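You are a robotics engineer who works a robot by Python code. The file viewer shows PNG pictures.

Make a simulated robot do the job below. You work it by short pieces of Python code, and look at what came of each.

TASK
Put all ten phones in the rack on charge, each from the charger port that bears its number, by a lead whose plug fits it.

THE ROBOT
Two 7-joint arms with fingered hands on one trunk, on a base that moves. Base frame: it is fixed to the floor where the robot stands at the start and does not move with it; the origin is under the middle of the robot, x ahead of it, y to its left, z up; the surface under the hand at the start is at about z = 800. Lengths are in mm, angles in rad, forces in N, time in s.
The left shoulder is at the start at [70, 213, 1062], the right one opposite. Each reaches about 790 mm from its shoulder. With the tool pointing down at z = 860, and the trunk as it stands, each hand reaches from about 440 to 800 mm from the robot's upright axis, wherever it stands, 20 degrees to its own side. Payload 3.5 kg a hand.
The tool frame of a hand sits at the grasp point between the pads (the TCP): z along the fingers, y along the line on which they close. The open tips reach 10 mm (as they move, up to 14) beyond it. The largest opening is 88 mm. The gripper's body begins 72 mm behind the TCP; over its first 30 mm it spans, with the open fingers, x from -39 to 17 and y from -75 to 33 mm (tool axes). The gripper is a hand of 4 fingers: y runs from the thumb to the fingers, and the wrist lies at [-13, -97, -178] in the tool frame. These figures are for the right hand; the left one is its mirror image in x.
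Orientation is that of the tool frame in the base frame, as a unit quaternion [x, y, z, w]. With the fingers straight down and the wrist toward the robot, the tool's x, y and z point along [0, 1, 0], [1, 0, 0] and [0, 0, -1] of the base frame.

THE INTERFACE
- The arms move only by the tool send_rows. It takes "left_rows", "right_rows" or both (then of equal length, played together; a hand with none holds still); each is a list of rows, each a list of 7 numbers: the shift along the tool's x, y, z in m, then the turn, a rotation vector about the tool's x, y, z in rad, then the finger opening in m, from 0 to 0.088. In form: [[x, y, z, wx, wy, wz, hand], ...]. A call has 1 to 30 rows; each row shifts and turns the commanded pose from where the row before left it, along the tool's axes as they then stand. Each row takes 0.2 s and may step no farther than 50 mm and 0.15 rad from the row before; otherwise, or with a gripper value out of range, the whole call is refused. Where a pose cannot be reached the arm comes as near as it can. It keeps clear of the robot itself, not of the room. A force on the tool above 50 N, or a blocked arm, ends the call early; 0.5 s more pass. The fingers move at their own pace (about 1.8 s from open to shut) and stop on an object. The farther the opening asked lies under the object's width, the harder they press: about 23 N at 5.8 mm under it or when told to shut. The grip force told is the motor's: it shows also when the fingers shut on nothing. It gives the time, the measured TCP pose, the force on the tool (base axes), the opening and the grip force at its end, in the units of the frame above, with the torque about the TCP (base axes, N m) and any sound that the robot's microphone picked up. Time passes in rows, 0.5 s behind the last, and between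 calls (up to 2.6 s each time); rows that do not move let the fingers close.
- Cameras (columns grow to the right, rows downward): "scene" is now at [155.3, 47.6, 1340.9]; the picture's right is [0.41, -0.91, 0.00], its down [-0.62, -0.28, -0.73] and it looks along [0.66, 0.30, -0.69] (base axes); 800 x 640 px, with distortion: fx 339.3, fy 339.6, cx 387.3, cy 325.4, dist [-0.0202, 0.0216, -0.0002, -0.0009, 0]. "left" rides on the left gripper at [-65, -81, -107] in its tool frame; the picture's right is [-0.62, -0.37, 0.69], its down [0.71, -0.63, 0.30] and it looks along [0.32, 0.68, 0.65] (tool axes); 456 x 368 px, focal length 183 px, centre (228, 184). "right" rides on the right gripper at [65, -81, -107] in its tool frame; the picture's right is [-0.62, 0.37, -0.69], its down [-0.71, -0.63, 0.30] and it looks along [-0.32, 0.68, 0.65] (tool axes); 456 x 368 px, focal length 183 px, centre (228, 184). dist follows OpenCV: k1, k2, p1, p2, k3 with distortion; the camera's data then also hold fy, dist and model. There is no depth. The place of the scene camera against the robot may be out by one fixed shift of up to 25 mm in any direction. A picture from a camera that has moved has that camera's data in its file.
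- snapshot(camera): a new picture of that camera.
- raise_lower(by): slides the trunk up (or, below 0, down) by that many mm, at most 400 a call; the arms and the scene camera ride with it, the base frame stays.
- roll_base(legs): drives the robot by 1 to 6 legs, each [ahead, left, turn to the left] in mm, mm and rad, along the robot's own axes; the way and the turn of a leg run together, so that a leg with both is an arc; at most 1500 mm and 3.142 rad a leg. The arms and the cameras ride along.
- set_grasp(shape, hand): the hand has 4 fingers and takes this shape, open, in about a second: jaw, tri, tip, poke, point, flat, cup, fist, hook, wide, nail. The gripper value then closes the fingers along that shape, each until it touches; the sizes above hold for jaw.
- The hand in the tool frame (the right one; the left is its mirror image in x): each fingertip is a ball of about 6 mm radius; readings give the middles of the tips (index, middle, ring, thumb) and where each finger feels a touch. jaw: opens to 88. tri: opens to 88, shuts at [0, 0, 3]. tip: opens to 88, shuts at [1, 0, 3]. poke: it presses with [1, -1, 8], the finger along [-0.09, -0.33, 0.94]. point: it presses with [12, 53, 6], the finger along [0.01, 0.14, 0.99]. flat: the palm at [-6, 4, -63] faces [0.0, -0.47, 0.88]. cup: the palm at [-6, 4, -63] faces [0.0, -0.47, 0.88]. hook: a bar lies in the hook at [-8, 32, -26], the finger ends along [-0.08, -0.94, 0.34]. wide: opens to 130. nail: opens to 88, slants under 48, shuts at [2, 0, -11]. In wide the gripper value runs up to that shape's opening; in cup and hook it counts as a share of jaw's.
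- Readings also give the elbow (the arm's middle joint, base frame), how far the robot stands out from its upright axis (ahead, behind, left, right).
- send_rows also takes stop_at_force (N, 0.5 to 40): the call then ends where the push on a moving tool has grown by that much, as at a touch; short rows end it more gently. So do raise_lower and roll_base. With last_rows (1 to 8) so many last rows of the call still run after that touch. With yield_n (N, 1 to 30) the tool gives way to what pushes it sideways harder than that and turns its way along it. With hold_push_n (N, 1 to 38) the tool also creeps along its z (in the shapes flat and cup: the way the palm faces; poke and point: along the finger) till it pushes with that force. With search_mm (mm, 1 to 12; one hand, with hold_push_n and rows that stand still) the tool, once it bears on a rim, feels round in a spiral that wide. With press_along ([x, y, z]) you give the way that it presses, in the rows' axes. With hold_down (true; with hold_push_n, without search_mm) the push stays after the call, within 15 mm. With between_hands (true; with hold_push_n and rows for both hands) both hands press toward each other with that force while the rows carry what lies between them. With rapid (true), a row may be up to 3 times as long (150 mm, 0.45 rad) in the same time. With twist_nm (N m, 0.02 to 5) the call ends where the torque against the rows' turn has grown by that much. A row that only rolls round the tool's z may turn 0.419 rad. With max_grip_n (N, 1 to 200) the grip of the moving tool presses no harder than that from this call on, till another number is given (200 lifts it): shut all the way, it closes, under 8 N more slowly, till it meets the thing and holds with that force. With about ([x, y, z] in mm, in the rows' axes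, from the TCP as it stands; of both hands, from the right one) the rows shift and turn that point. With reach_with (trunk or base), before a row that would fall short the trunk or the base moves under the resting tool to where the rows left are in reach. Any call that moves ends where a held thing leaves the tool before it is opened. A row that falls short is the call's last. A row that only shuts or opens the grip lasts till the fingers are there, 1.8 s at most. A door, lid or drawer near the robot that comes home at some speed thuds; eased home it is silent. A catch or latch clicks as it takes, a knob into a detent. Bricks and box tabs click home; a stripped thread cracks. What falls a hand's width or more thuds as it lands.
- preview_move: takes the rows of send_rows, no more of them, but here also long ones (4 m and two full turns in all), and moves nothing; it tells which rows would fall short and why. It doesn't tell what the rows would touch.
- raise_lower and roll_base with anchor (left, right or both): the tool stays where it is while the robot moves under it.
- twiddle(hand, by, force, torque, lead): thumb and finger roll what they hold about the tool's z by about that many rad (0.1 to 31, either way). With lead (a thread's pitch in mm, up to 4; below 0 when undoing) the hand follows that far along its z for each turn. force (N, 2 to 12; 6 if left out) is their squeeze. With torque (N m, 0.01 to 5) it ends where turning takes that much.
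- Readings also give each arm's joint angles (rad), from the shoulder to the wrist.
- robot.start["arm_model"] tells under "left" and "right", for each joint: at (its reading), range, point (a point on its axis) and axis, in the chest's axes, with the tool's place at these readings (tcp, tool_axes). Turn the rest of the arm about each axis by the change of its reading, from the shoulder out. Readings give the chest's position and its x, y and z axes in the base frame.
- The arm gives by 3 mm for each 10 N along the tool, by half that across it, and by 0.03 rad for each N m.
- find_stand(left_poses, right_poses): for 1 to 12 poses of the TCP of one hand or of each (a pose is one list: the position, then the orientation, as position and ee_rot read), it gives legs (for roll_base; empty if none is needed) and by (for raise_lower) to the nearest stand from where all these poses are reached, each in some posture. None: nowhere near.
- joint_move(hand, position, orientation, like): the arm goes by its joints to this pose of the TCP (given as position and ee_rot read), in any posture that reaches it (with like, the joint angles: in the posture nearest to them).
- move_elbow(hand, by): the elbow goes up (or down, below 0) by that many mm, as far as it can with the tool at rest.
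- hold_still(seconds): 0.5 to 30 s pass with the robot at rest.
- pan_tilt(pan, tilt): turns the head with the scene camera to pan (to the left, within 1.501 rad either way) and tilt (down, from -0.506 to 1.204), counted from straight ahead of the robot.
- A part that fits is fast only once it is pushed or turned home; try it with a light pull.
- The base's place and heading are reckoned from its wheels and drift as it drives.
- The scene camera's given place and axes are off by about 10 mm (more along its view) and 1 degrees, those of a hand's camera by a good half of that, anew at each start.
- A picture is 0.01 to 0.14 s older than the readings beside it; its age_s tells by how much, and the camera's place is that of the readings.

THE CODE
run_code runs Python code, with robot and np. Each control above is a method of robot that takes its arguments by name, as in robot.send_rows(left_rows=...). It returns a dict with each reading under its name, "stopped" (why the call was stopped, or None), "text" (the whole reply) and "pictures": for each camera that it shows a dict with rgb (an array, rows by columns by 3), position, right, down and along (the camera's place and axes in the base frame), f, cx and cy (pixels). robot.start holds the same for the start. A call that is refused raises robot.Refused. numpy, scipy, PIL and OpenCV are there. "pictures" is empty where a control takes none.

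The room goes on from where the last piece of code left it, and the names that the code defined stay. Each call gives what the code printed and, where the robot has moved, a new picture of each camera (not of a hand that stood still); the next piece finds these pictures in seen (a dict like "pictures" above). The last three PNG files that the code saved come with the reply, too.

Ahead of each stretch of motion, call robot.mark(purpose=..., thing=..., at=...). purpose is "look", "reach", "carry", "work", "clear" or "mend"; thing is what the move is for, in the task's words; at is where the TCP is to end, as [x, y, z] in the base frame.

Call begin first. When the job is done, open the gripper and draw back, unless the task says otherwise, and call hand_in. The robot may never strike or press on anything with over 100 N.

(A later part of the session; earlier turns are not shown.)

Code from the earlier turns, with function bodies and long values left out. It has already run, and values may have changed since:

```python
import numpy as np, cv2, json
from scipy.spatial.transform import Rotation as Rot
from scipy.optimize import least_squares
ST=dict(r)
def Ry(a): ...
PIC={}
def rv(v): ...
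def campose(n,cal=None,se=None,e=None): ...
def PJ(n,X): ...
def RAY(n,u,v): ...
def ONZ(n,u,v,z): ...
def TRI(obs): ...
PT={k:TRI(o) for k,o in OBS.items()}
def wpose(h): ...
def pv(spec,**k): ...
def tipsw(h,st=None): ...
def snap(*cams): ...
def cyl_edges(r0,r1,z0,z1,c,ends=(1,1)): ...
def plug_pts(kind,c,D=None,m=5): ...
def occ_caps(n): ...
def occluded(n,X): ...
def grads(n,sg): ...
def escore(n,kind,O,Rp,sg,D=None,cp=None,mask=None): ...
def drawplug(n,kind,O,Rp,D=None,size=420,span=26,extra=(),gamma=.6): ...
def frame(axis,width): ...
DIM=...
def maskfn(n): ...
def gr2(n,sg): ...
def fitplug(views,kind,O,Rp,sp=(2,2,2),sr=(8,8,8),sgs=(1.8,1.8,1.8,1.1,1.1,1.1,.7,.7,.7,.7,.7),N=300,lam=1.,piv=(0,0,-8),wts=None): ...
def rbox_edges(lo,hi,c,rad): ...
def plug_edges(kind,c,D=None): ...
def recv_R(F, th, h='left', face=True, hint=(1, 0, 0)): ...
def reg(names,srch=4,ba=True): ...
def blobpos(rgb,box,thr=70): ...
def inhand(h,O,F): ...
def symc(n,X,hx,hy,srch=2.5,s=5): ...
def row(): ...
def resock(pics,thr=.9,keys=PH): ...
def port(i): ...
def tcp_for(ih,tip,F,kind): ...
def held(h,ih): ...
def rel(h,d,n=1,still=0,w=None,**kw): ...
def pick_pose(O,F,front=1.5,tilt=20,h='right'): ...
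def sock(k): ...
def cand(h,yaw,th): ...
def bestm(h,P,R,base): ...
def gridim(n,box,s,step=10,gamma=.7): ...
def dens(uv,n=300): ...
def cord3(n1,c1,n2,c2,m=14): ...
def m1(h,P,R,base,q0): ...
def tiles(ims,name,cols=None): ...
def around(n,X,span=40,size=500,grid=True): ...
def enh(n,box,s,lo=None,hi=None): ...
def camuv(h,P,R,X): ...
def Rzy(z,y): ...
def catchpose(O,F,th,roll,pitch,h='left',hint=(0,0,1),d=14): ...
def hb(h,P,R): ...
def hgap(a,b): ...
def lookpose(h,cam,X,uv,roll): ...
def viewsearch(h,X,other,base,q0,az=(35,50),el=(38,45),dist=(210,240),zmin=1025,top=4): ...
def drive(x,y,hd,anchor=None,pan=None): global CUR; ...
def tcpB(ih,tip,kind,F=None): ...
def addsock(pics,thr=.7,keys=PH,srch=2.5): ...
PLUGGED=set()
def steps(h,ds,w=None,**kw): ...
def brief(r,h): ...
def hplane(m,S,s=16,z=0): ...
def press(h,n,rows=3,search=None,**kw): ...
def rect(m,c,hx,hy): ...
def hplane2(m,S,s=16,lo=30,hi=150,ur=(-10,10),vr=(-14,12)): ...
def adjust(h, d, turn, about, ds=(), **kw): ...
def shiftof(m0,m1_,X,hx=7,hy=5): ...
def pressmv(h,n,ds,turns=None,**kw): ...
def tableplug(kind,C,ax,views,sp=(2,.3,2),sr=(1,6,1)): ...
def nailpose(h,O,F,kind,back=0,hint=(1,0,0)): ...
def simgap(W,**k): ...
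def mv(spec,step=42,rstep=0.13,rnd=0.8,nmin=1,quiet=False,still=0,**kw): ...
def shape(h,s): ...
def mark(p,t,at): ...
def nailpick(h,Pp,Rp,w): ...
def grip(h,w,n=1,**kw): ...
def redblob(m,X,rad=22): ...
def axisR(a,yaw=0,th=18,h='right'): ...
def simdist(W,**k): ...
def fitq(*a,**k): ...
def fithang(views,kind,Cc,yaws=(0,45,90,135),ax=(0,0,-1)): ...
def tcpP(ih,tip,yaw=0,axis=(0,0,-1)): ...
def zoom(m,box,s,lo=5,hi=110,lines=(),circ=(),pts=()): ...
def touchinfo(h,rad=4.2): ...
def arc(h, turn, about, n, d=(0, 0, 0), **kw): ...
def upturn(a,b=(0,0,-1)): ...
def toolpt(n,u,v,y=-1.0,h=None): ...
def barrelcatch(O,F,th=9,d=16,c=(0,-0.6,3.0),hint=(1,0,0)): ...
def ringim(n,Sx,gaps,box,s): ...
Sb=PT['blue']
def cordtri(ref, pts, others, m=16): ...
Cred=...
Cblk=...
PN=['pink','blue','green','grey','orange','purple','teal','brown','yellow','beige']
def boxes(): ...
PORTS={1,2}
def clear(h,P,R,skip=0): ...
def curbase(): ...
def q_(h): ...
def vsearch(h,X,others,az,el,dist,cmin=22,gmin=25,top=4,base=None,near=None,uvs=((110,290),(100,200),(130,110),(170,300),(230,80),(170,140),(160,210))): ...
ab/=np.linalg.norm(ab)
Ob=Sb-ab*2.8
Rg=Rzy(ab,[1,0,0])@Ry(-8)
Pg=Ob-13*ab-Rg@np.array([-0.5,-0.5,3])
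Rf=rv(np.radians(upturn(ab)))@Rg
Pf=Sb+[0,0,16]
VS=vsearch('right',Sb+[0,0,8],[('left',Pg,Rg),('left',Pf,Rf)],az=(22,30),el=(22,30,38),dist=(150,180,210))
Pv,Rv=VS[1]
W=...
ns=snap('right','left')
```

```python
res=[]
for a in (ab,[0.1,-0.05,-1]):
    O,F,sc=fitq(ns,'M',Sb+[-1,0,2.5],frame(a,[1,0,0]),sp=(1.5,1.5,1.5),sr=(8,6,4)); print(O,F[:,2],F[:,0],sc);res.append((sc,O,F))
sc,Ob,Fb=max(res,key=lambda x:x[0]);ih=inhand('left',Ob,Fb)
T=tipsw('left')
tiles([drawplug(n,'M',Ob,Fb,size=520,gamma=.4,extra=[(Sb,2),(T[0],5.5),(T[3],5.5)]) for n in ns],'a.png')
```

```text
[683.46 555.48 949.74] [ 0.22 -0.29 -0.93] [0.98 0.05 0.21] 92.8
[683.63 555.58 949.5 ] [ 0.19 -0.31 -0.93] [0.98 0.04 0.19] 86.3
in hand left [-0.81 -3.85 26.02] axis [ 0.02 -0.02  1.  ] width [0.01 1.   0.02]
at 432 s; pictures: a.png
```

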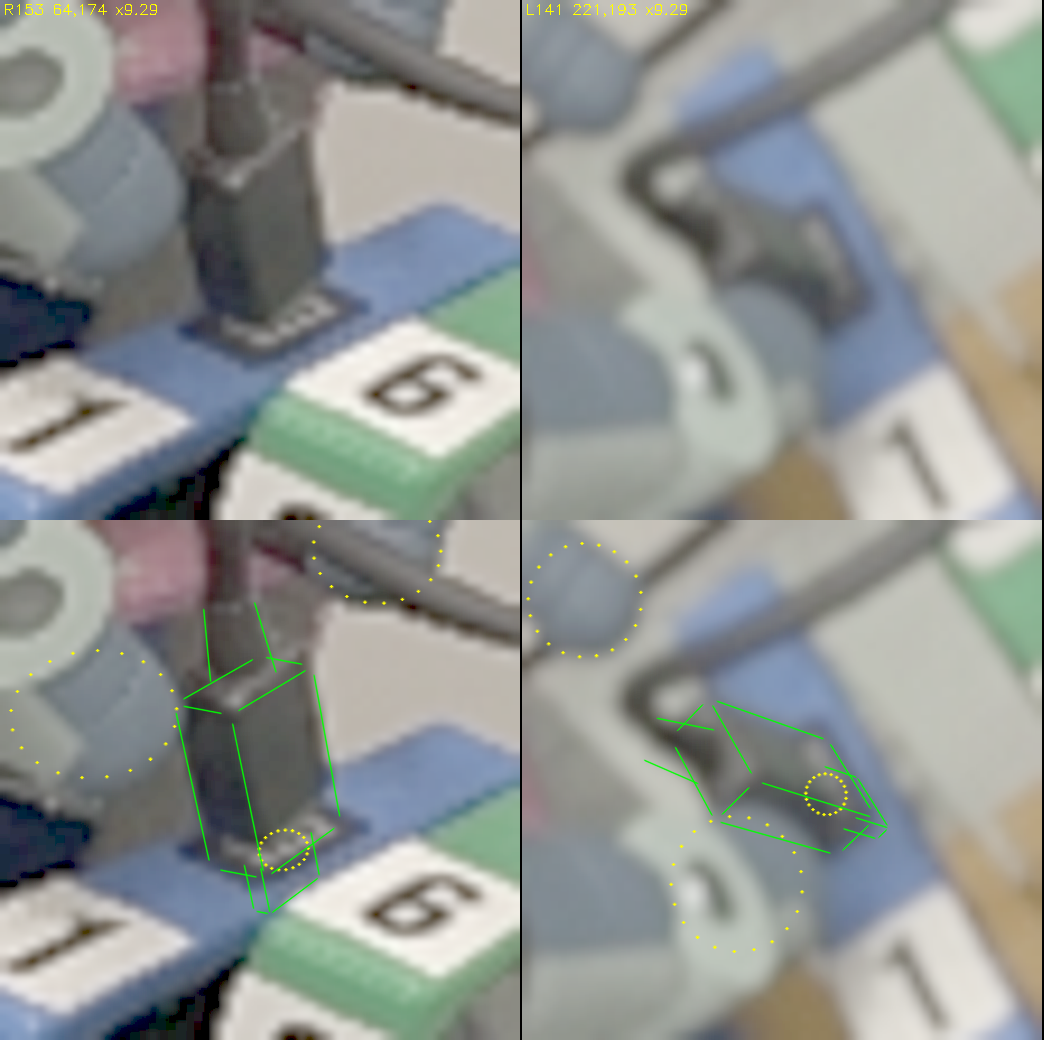

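```python
def cornerfit(obs,O,F,kind,wp=.05):
    D=DIM[kind];cs=lambda c:np.array([c[0]*(D['W']/2-.35),c[1]*(D['T']/2-.35),-D['L']*c[2]])
    def f(x):
        R=rv(x[3:])@F;o=O+x[:3];e=[]
        for n,c,uv in obs: e+=list(PJ(n,o+R@cs(c))-np.array(uv))
        return np.r_[e,x[:3]*wp,x[3:]*wp*20]
    s=least_squares(f,np.zeros(6));print('rms',np.sqrt((s.fun[:-6]**2).mean()).round(2));return O+s.x[:3],rv(s.x[3:])@F
zr=lambda u,v:(64+u/9.29,174+v/9.29);zl=lambda u,v:(221+(u-522)/9.29,193+v/9.29)
obs=[('R153',(-1,1,1),zr(235,183)),('R153',(1,1,1),zr(306,135)),('R153',(-1,-1,1),zr(187,160)),('R153',(-1,1,0),zr(248,322)),('R153',(1,1,0),zr(323,275)),('R153',(-1,-1,0),zr(208,300)),
     ('L141',(-1,1,1),zl(750,258)),('L141',(1,1,1),zl(710,180)),('L141',(1,1,0),zl(803,222))]
Ob,Fb=cornerfit(obs,Ob,Fb,'M');print(Ob,Fb[:,2],Fb[:,0]);ih=inhand('left',Ob,Fb)
Sx=TRI({'R153':zr(272,320),'L141':zl(822,275)});print(Sx)
tiles([drawplug(n,'M',Ob,Fb,size=520,gamma=.4,extra=[(Sb,2),(T[0],5.5),(T[3],5.5)]) for n in ns],'a.png')
```

```text
rms 0.92
[684.57 558.51 951.98] [ 0.33 -0.1  -0.94] [ 0.94 -0.01  0.33]
in hand left [ 1.4  -2.1  23.28] axis [0.21 0.09 0.97] width [-0.08  0.99 -0.08]
[684.03 556.47 950.03]
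at 432 s; pictures: a.png
```

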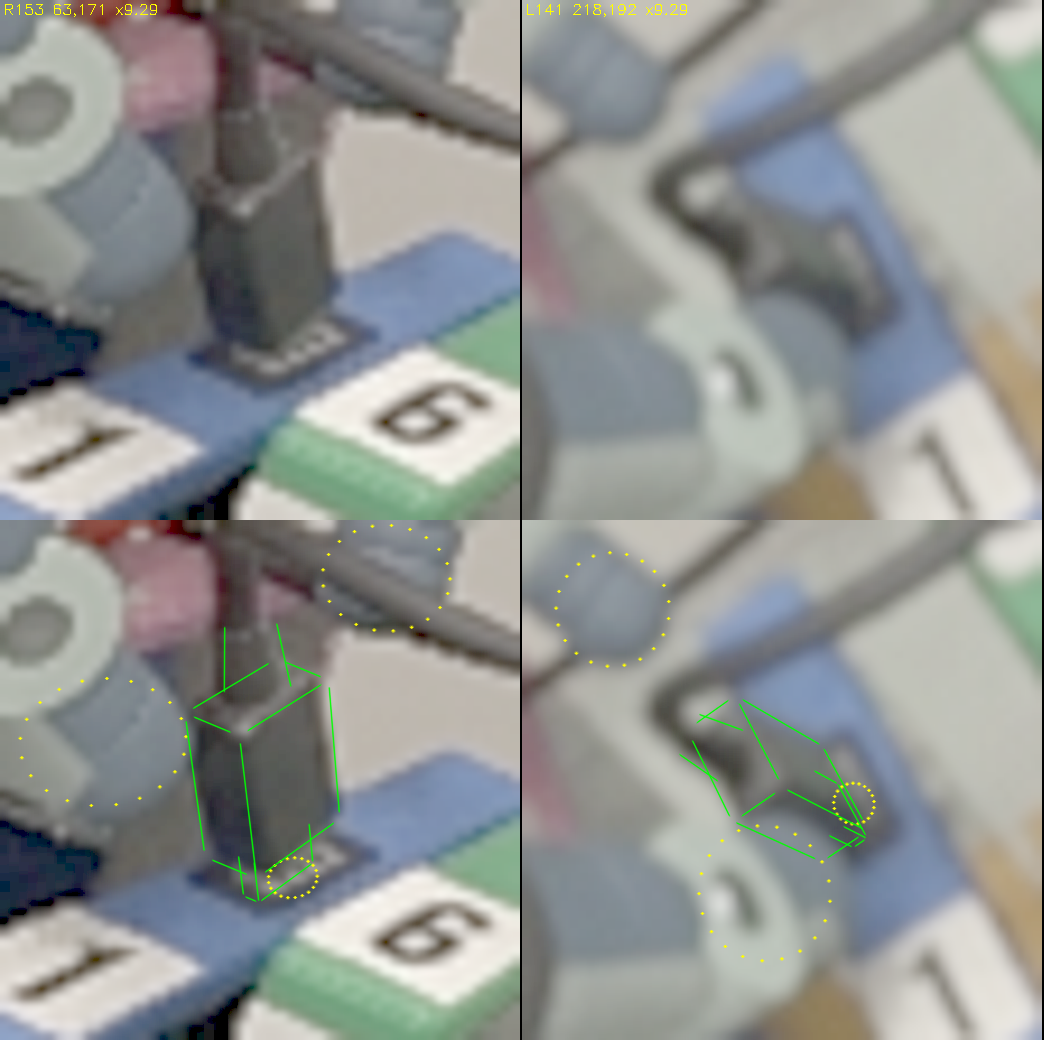

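```python
ab=np.array([0.31,-0.15,-0.94]);ab/=np.linalg.norm(ab);Fb=frame(ab,[1,0,0]);Ob=np.array([684.5,558.0,951.5])
Rg=Rzy(ab,[1,0,0])@Ry(-9);Pg=Ob-13.5*ab-Rg@np.array([-0.4,-0.3,3]);print(Pg)
r=mv({'left':[(Pg,Rg,20)]},step=4,stop_at_force=3,still=1)
ns=snap('right','left');T=tipsw('left');ih=inhand('left',Ob,Fb)
tiles([drawplug(n,'M',Ob,Fb,size=520,gamma=.4,extra=[(Sb,2),(T[0],5.5),(T[3],5.5)]) for n in ns],'a.png')
```

```text
[679.71 561.33 966.86]
left [680.  561.6 966.6] F [-0.5, -0.5, -0.6] w 21.0 g 0.1 t 433.1  []
   err [ 0.9  1.1 -1.1] [0.4 0.1 0.3] q [2.0, 0.5, 0.6, 1.8, 0.1, 0.5, -0.5]
snap ['R154', 'L142']
in hand left [ 1.1  -0.17 16.13] axis [0.15 0.   0.99] width [-0.  1. -0.]
at 433 s; pictures: scene, left, a.png
```

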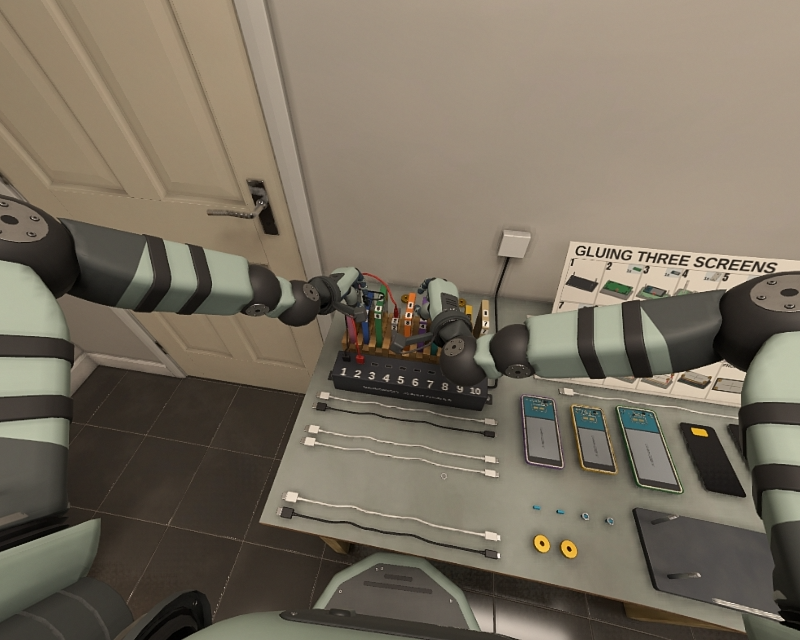

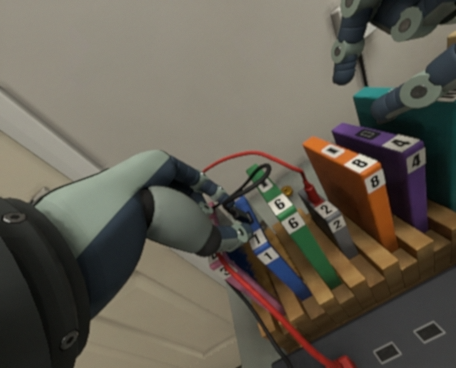

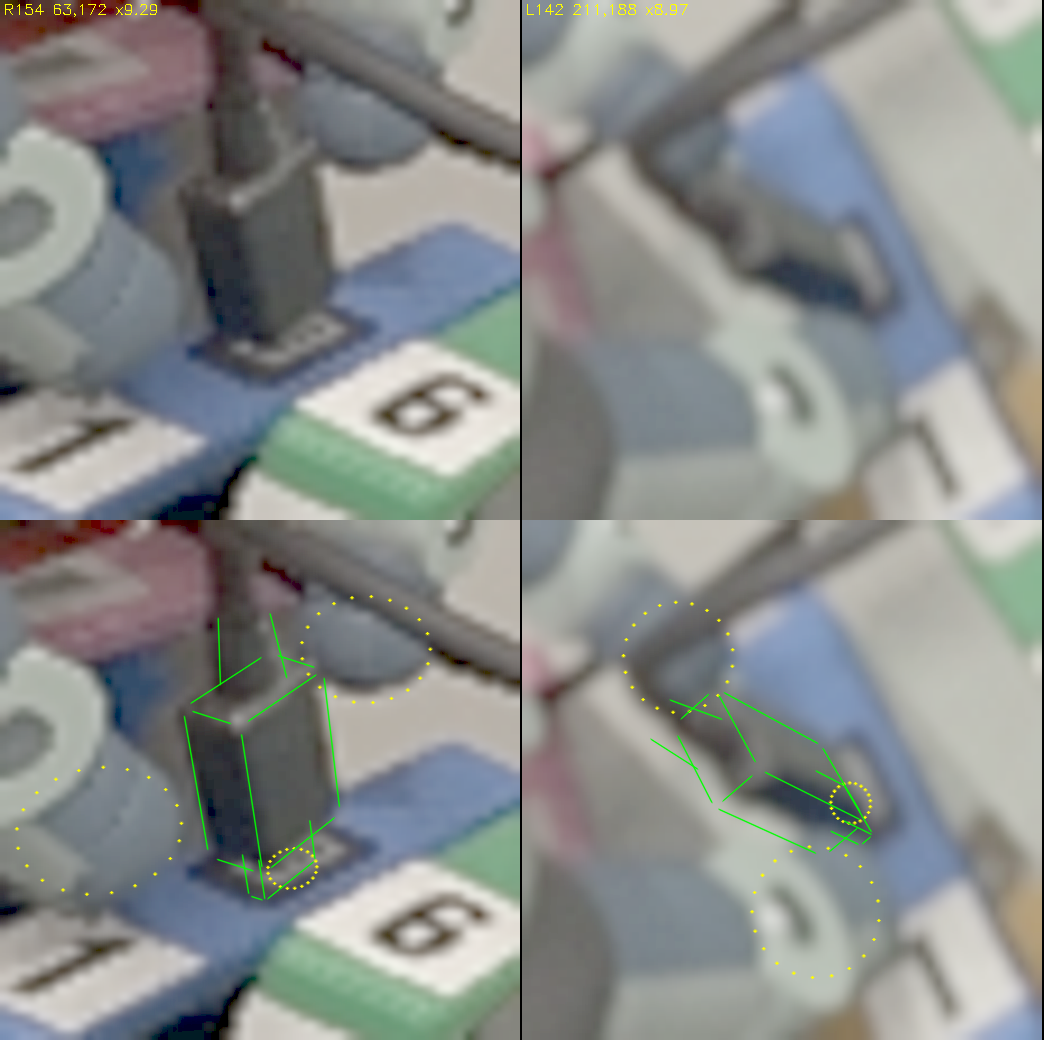

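```python
P,R=wpose('left')
r=steps('left',[R@np.array([-0.9,0.3,0]),(0,0,0)],w=20)
r=grip('left',0,2,max_grip_n=8)
ns=snap('right','left');T=tipsw('left');ih=inhand('left',Ob,Fb)
tiles([drawplug(n,'M',Ob,Fb,size=520,gamma=.4,extra=[(Sb,2),(T[0],5.5),(T[3],5.5)]) for n in ns],'a.png')
```

```text
left [680.9 561.9 966. ] F [-0.8, -0.3, 0.3] w 21.0 g 0.0 t 433.8  []
   moved [ 1.22  0.18 -0.49]
left [680.9 561.9 966. ] F [0.8, -0.5, -0.5] w 3.8 g 8.0 t 435.5  ['left_mean force: [-0.06, -0.16, 0.22]', 'left_touch: [[-0.2, 6.1, 4.1], -, -, [0.1, -5.3, 3.1]]']
   tips [[-1.7, 8.9, 4.6], [8.3, -2.3, -45.5], [21.2, -5.5, -51.1], [0.6, -9.6, 2.2]]
snap ['R155', 'L143']
in hand left [ 1.08 -0.68 15.37] axis [0.15 0.   0.99] width [-0.  1. -0.]
at 436 s; pictures: scene, left, a.png
```

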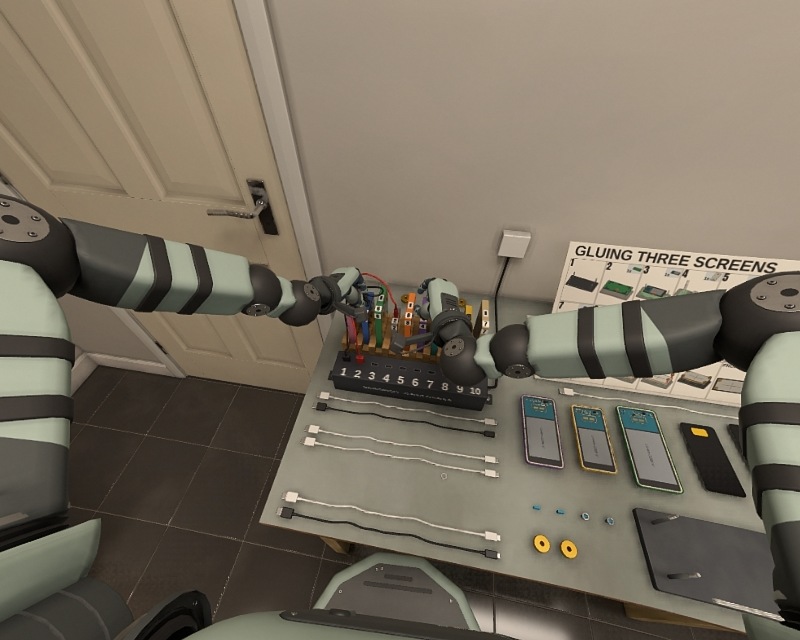

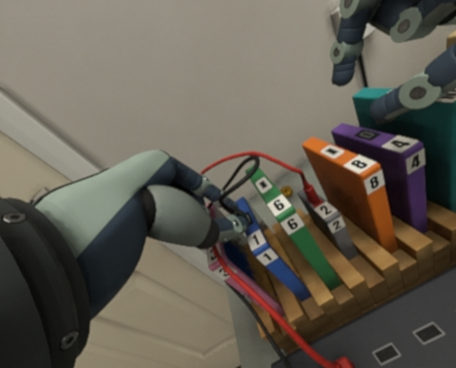

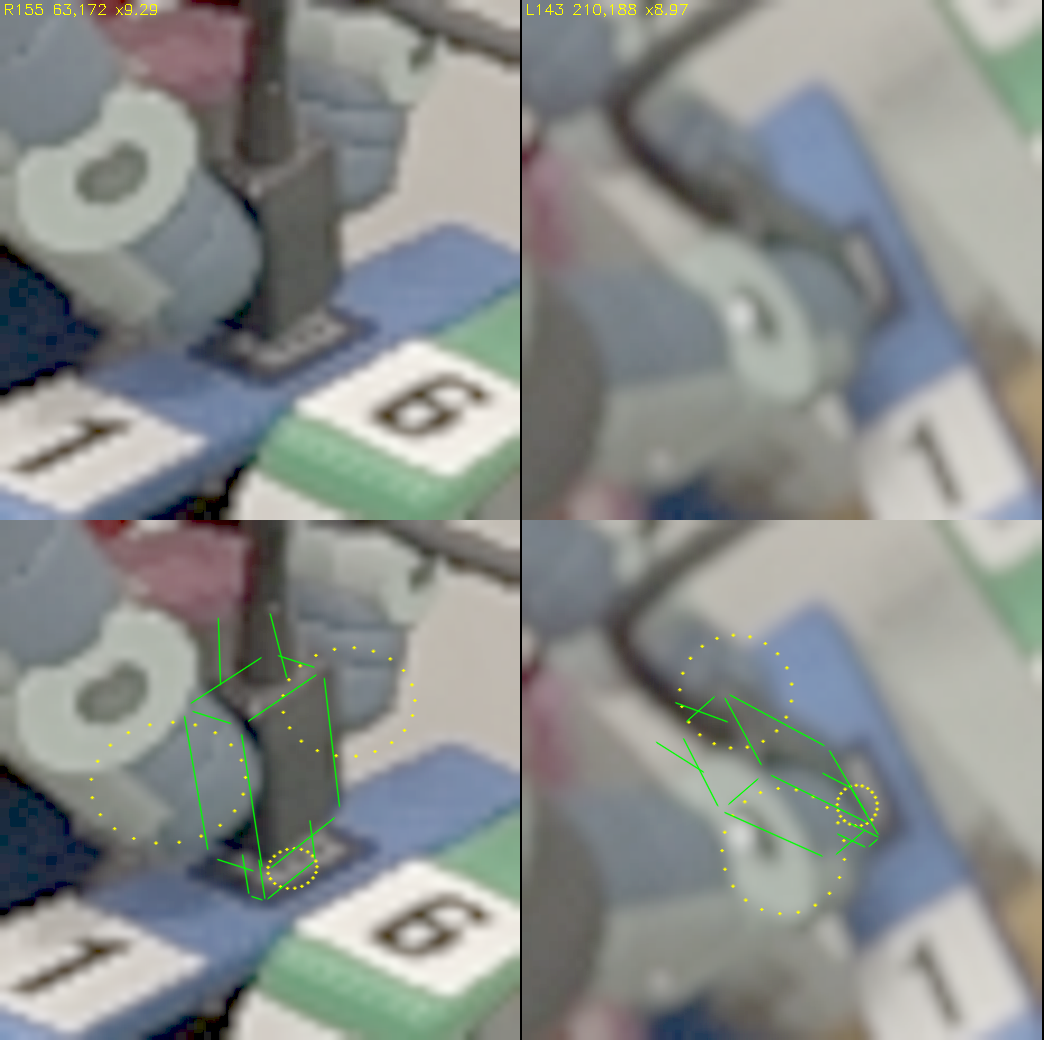

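```python
zr=lambda u,v:(63+u/9.29,172+v/9.29);zl=lambda u,v:(210+(u-522)/8.97,188+v/8.97)
obs=[('R155',(-1,1,1),zr(262,190)),('R155',(1,1,1),zr(328,152)),('R155',(-1,-1,1),zr(218,165)),('R155',(-1,1,0),zr(273,335)),('R155',(1,1,0),zr(337,292)),('L143',(1,1,0),zl(836,236))]
O2,F2=cornerfit(obs,Ob,Fb,'M',wp=.25);print(O2,F2[:,2],F2[:,0]);ih=inhand('left',O2,F2)
P,R=wpose('left');pin=P+R@np.array([-0.2,0.2,3.5])
Sx=ONZ('R155',*zr(283,345),947.8);Sy=ONZ('L143',*zl(858,277),947.8);print(Sx,Sy,pin,(Sb-pin)/np.linalg.norm(Sb-pin))
tiles([drawplug(n,'M',O2,F2,size=520,gamma=.4,extra=[(Sb,2)]) for n in ns],'a.png')
```

```text
rms 0.97
[684.38 558.01 951.66] [ 0.2  -0.14 -0.97] [0.98 0.11 0.19]
in hand left [ 1.04 -0.75 15.18] axis [ 0.16 -0.11  0.98] width [0.09 0.99 0.1 ]
[686.04 557.43 947.8 ] [687.09 556.03 947.8 ] [681.7  560.31 962.9 ] [ 0.26 -0.25 -0.93]
at 436 s; pictures: a.png
```

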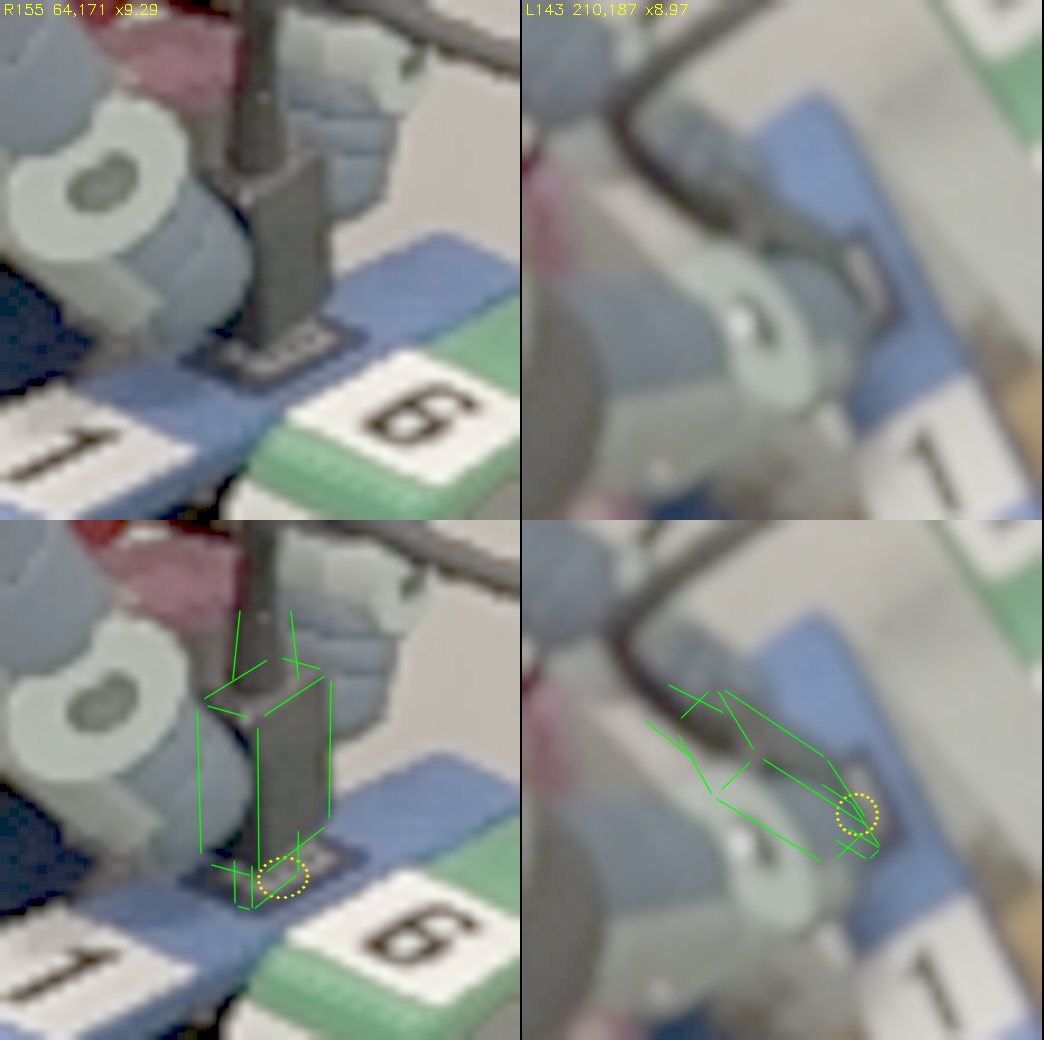

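```python
tn=upturn((0.26,-0.2,-0.945))+[0,0,-2]
Sx=np.array([686.4,556.6,947.8])
r=arc('left',tn,Sx,4,d=(0,0,-0.5),stop_at_force=4)
r=grip('left',0,2,max_grip_n=13)
ns=snap('right','left');T=tipsw('left');O,F=held('left',ih);print(O,F[:,2],T[[0,3]].mean(0))
tiles([drawplug(n,'M',O,F,size=520,gamma=.4,extra=[(Sb,2)]) for n in ns],'a.png')
```

```text
left [685.4 557.1 968.4] F [0.6, 0.4, 0.3] w 3.8 g 8.0 t 436.9  ['left_touch: [[-1.2, 6.1, 3.8], -, -, [-0.5, -5.6, 3.3]]']
   moved [ 4.95 -4.46  2.44] z [ 0.04 -0.11 -0.99]
left [685.4 557.1 968.4] F [0.1, 0.8, 0.7] w 3.9 g 13.4 t 437.5  ['left_mean force: [0.13, 0.34, 0.19]', 'left_touch: [[-3.0, 6.1, 4.1], -, -, [0.1, -5.4, 2.1]]']
   tips [[-3.9, 9.5, 3.6], [6.6, -2.4, -50.7], [21.2, -4.2, -55.4], [0.5, -8.3, 1.9]]
snap ['R156', 'L144']
[684.86 556.1  952.26] [-0.06  0.05 -1.  ] [685.54 554.8  964.98]
at 438 s; pictures: scene, left, a.png
```

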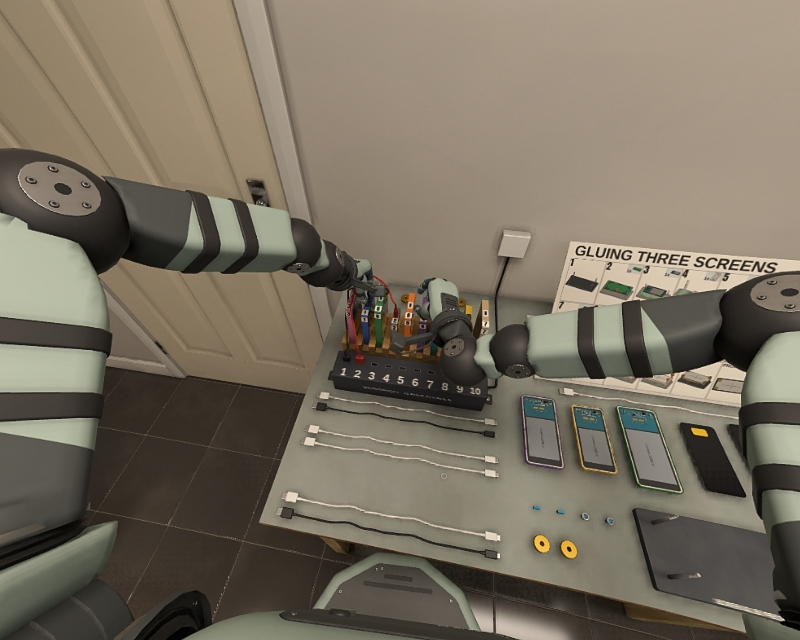

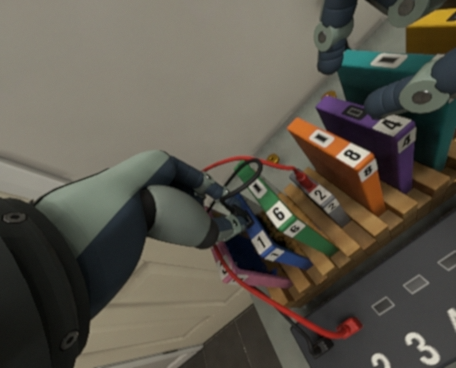

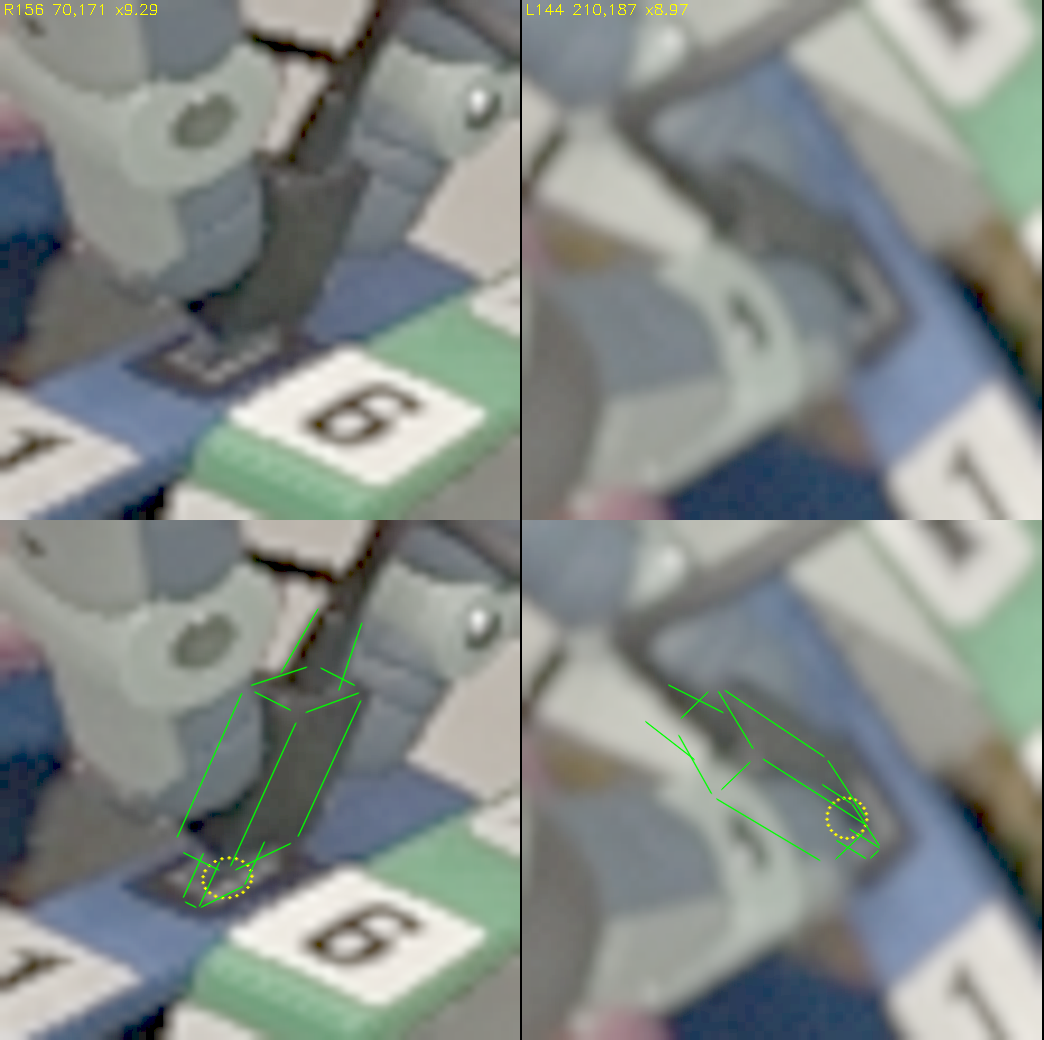

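```python
r=grip('left',0,3,max_grip_n=6.5)
ns=snap('right','left');T=tipsw('left');O,F=held('left',ih)
tiles([drawplug(n,'M',O,F,size=520,gamma=.4,extra=[(Sb,2)]) for n in ns],'a.png')
```

```text
left [684.9 556.8 967.5] F [0.1, -1.0, 1.7] w 3.1 g 6.3 t 438.7  ['left_mean force: [0.15, -0.14, 0.26]', 'left_touch: [[0.5, 5.5, 3.6], -, -, [0.9, -5.1, 3.4]]']
   tips [[-1.6, 9.7, 4.2], [6.6, -2.4, -50.7], [21.2, -4.2, -55.4], [2.0, -10.4, 3.0]]
snap ['R157', 'L145']
at 439 s; pictures: scene, a.png
```

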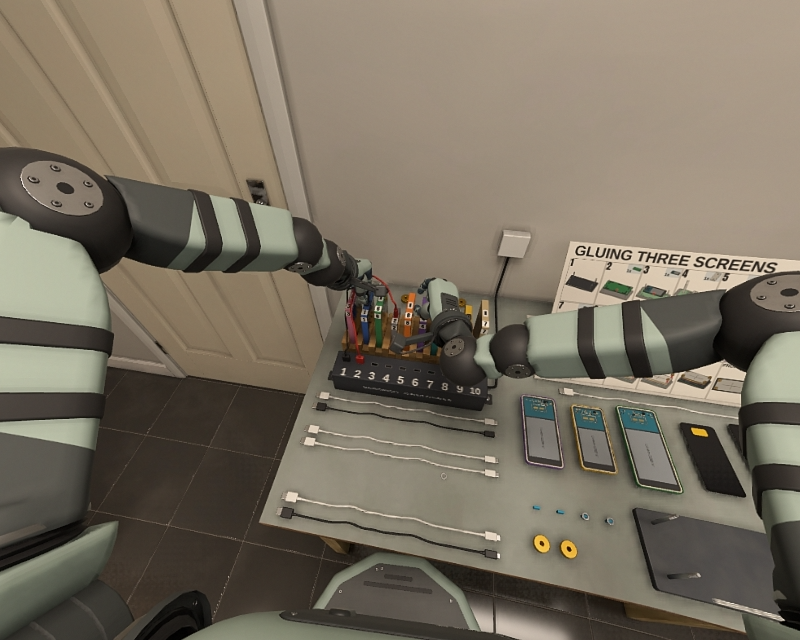

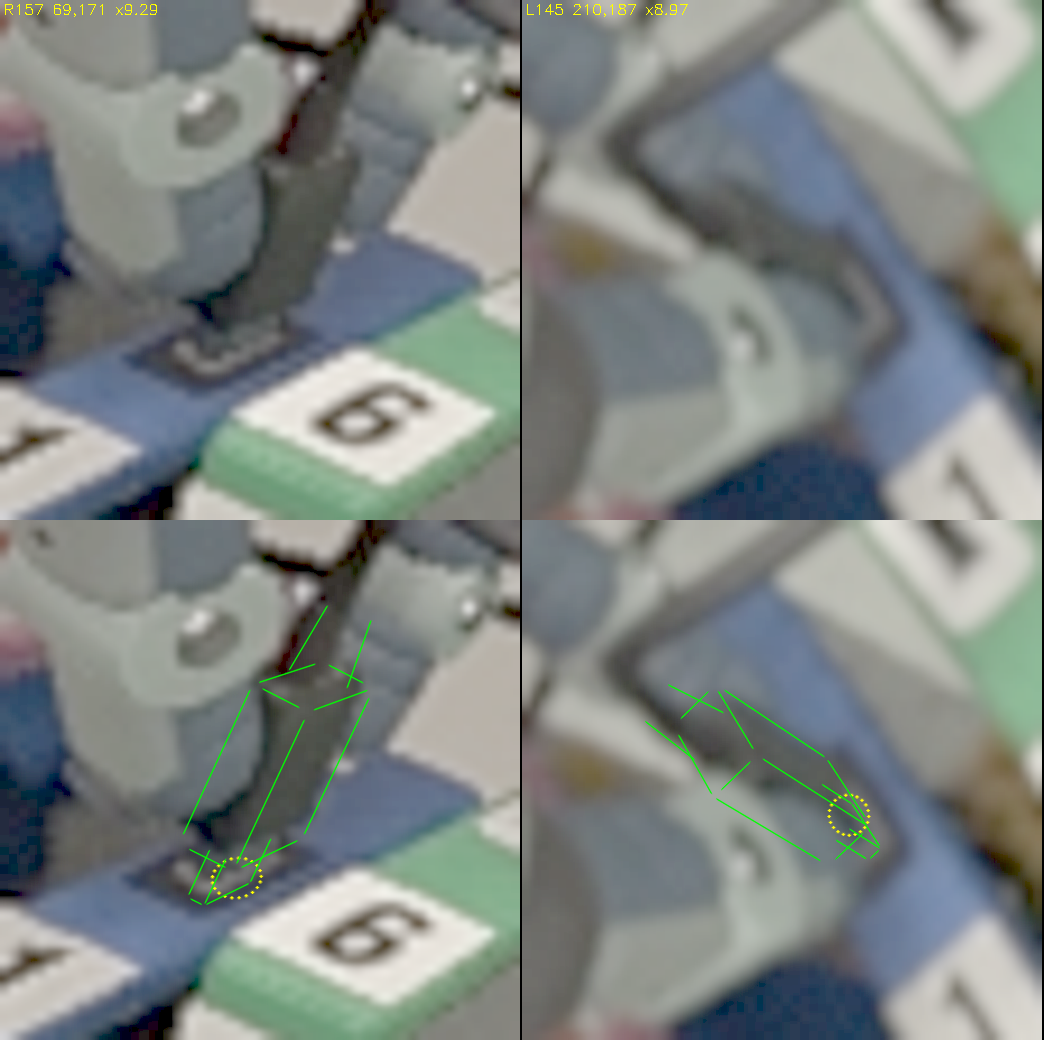

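```python
tiles([gridim('R157',(80,178,116,218),22,5,gamma=.35),gridim('L145',(222,198,260,232),22,5,gamma=.35)],'a.png')
```

```text
at 439 s; pictures: a.png
```

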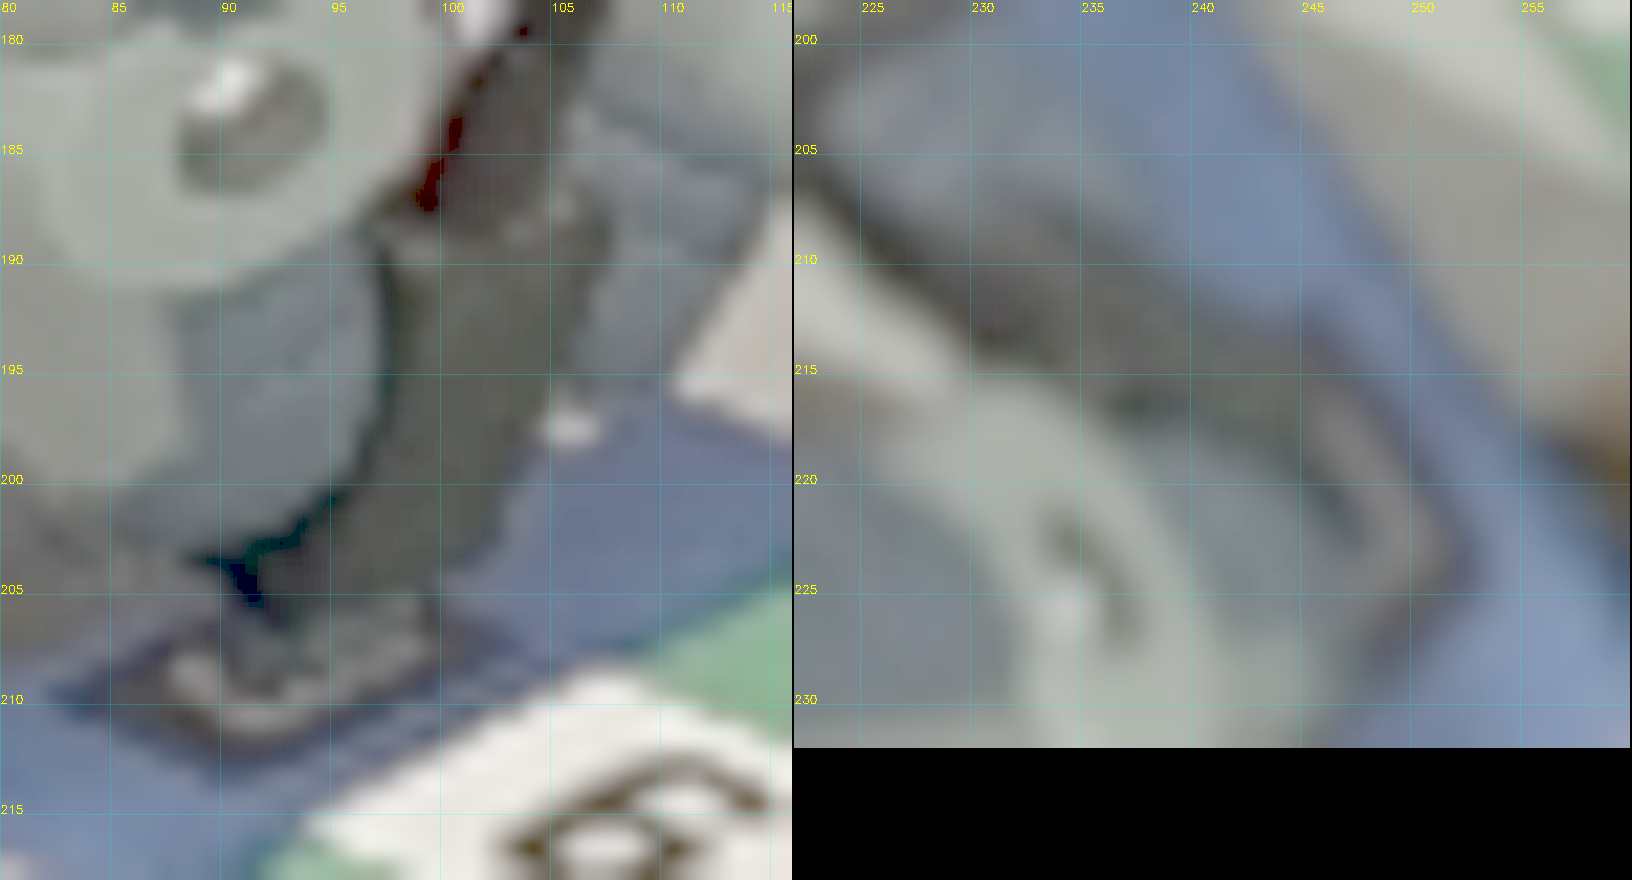

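```python
obs=[('R157',(-1,1,1),(99.6,189.7)),('R157',(1,1,1),(107.3,188.0)),('R157',(-1,1,0),(93.4,206.3)),('R157',(1,1,0),(101.3,203.3)),('R157',(-1,-1,0),(89.6,204.2)),('L145',(1,1,1),(233,207.7)),('L145',(1,1,0),(244.5,214.5)),('L145',(-1,1,1),(237,216))]
O2,F2=cornerfit(obs,O,F,'M',wp=.1);print(O2,F2[:,2],F2[:,0]);ih=inhand('left',O2,F2)
Sx=ONZ('R157',93.6,208.0,947.8);print(Sx,O2+5.6*F2[:,2])
print(PJ('R157',Sx+[0,0,4.5]),PJ('R157',Sx+[0,0,23.5]))
```

```text
rms 0.91
[680.6  554.43 957.26] [ 0.07  0.06 -1.  ] [ 1.   -0.02  0.07]
in hand left [-1.34 -4.33 10.7 ] axis [0.17 0.02 0.99] width [ 0.    1.   -0.02]
[687.66 558.63 947.8 ] [680.99 554.76 951.69]
[ 94.98 204.  ] [100.96 186.58]
at 439 s; pictures: none, as the robot has not moved
```

```python
P,R=wpose('left');pin=P+R@np.array([0,0,3.5])
mark('work','black lead plug into phone 1',P+[0,0,-5])
r=adjust('left',(0,0.6,0),(0,0,6),pin)
r=pressmv('left',5,[(0,0,0)]*5,max_grip_n=8)
print(ST['left_fingertips'])
ns=snap('right','left')
tiles([gridim(ns[0],(80,178,116,218),16,5,gamma=.35),gridim(ns[1],(222,198,260,238),16,5,gamma=.35)],'a.png')
```

```text
left [684.8 558.1 967.5] F [0.6, -0.4, 1.1] w 4.1 g 7.0 t 439.4  ['left_touch: [[0.0, 5.7, 4.2], -, -, [0.3, -5.3, 3.7]]']
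   moved [ 0.32  1.25 -0.45]
left [685.8 558.9 967.5] F [0.3, 0.0, 4.8] w 3.2 g 8.0 t 440.5  ['left_mean force: [0.01, -0.37, 3.68]', 'left_touch: [[-0.6, 4.8, 4.0], -, -, [0.8, -5.2, 2.9]]']
   moved [1.  0.8 0. ]
[[-1.6, 9.7, 4.2], [6.6, -2.4, -50.7], [21.2, -4.2, -55.4], [1.3, -10.6, 3.4]]
snap ['R158', 'L146']
at 441 s; pictures: scene, left, a.png
```

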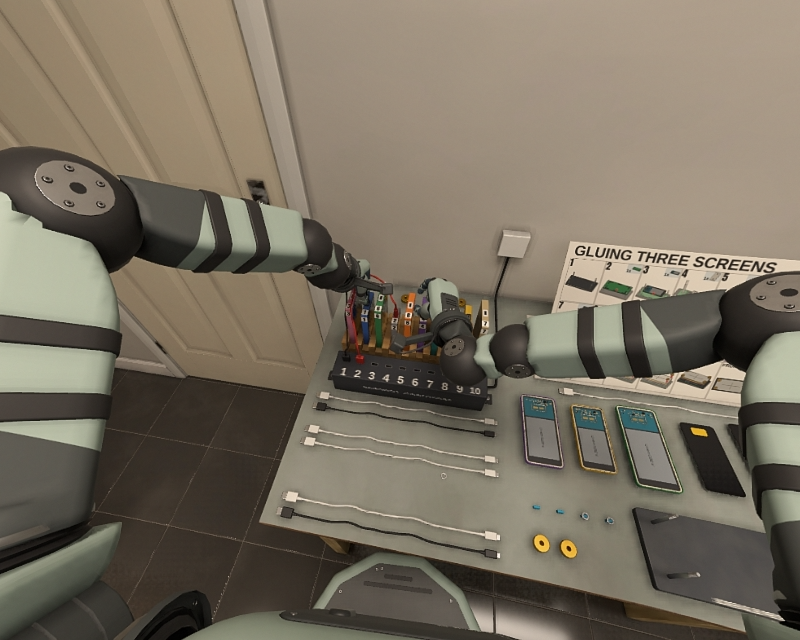

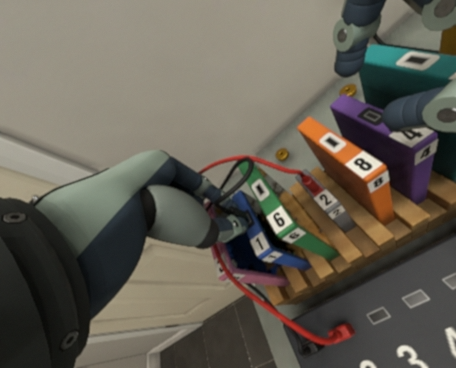

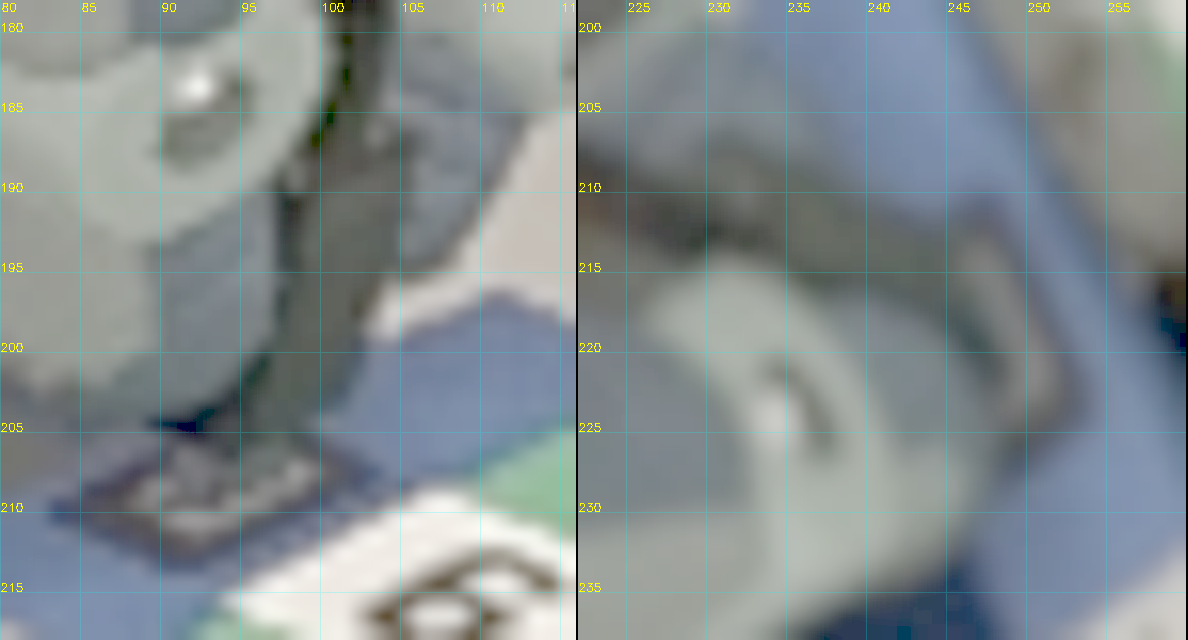

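```python
r=pressmv('left',13.5,[(-0.3,0.3,0),(-0.3,0.2,0),(0,0,0),(0,0,0)],max_grip_n=13)
print(ST['left_fingertips'])
ns=snap('right','left')
tiles([gridim(ns[0],(80,178,116,218),16,5,gamma=.35),gridim(ns[1],(222,198,260,238),16,5,gamma=.35)],'a.png')
```

```text
left [685.2 558.4 963.3] F [1.2, 0.9, 10.6] w 3.1 g 12.8 t 441.5  ['left_mean force: [0.66, 0.25, 9.28]', 'left_touch: [[0.3, 5.9, 3.3], -, -, [3.5, -4.6, 1.7]]']
   moved [-0.6  -0.23 -4.23]
[[-1.6, 9.7, 4.2], [6.6, -2.4, -50.7], [21.2, -4.2, -55.4], [3.6, -8.2, 1.6]]
snap ['R159', 'L147']
at 442 s; pictures: scene, left, a.png
```

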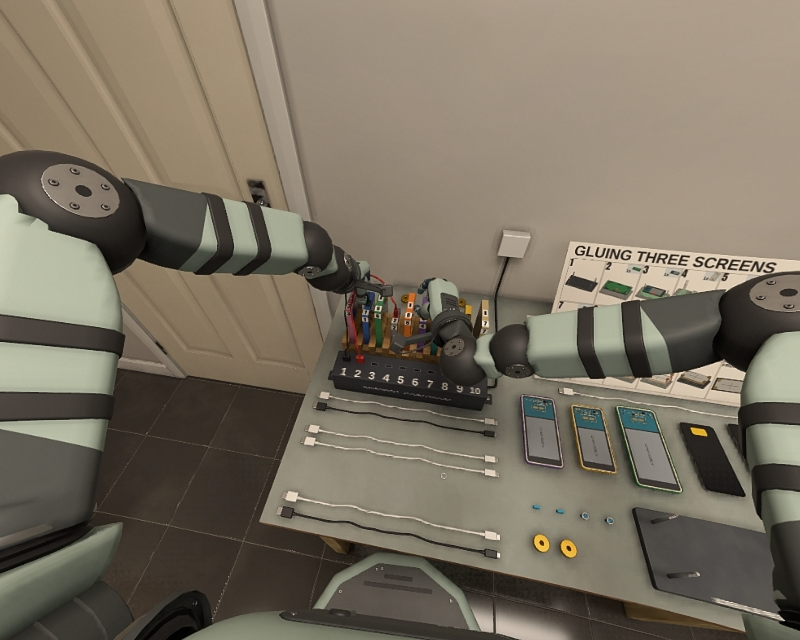

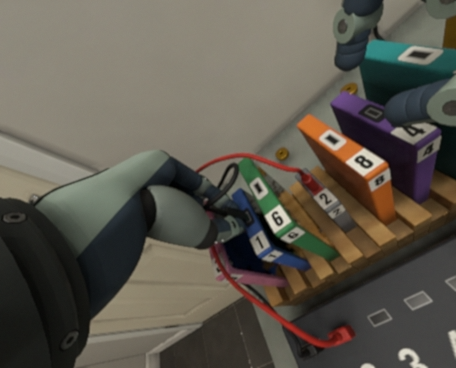

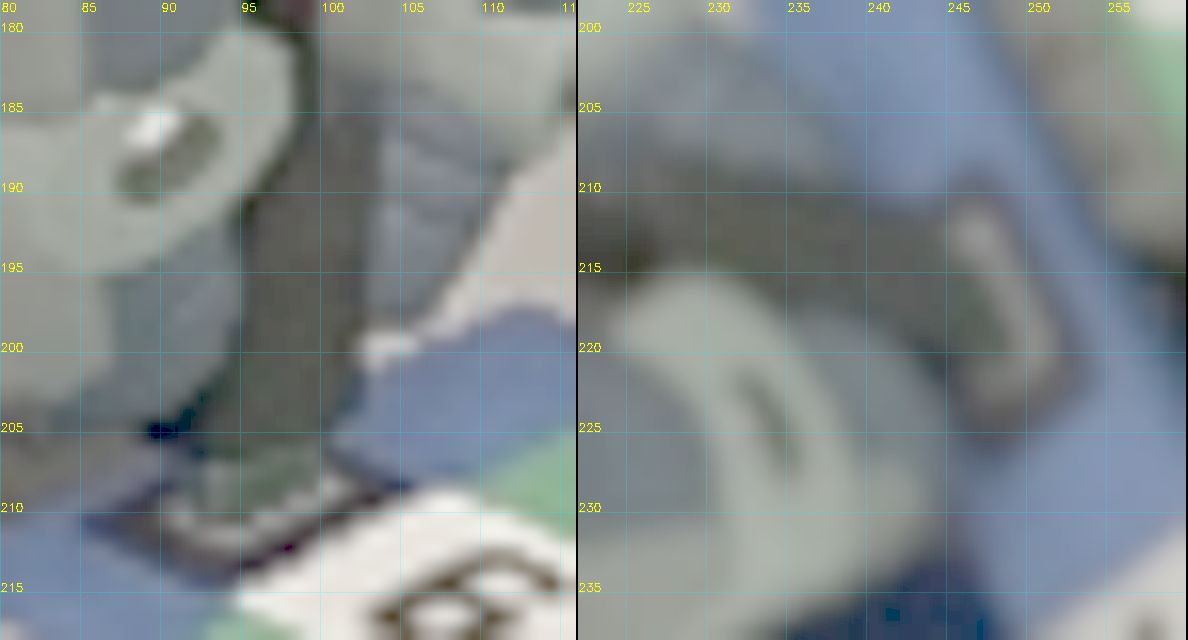

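```python
mark('mend','black lead plug in phone 1',wpose('left')[0]+[0,-2,2])
r=steps('left',[(0,-1,2.2),(0,-1,1.0),(0,0,0),(0,0,0)],max_grip_n=6)
print(ST['left_fingertips'])
ns=snap('right','left')
tiles([gridim(ns[0],(80,178,116,218),16,5,gamma=.35),gridim(ns[1],(222,198,260,238),16,5,gamma=.35)],'a.png')
```

```text
left [685.8 558.6 965. ] F [0.5, 1.3, 7.5] w 2.7 g 6.2 t 442.8  ['left_mean force: [0.51, 1.4, 7.4]', 'left_touch: [[0.7, 6.0, 4.4], -, -, [0.8, -4.5, 3.1]]']
   moved [ 0.89 -0.15  1.28]
[[-1.6, 9.7, 4.2], [6.6, -2.4, -50.7], [21.2, -4.2, -55.4], [2.6, -8.5, 3.2]]
snap ['R160', 'L148']
at 443 s; pictures: scene, a.png
```

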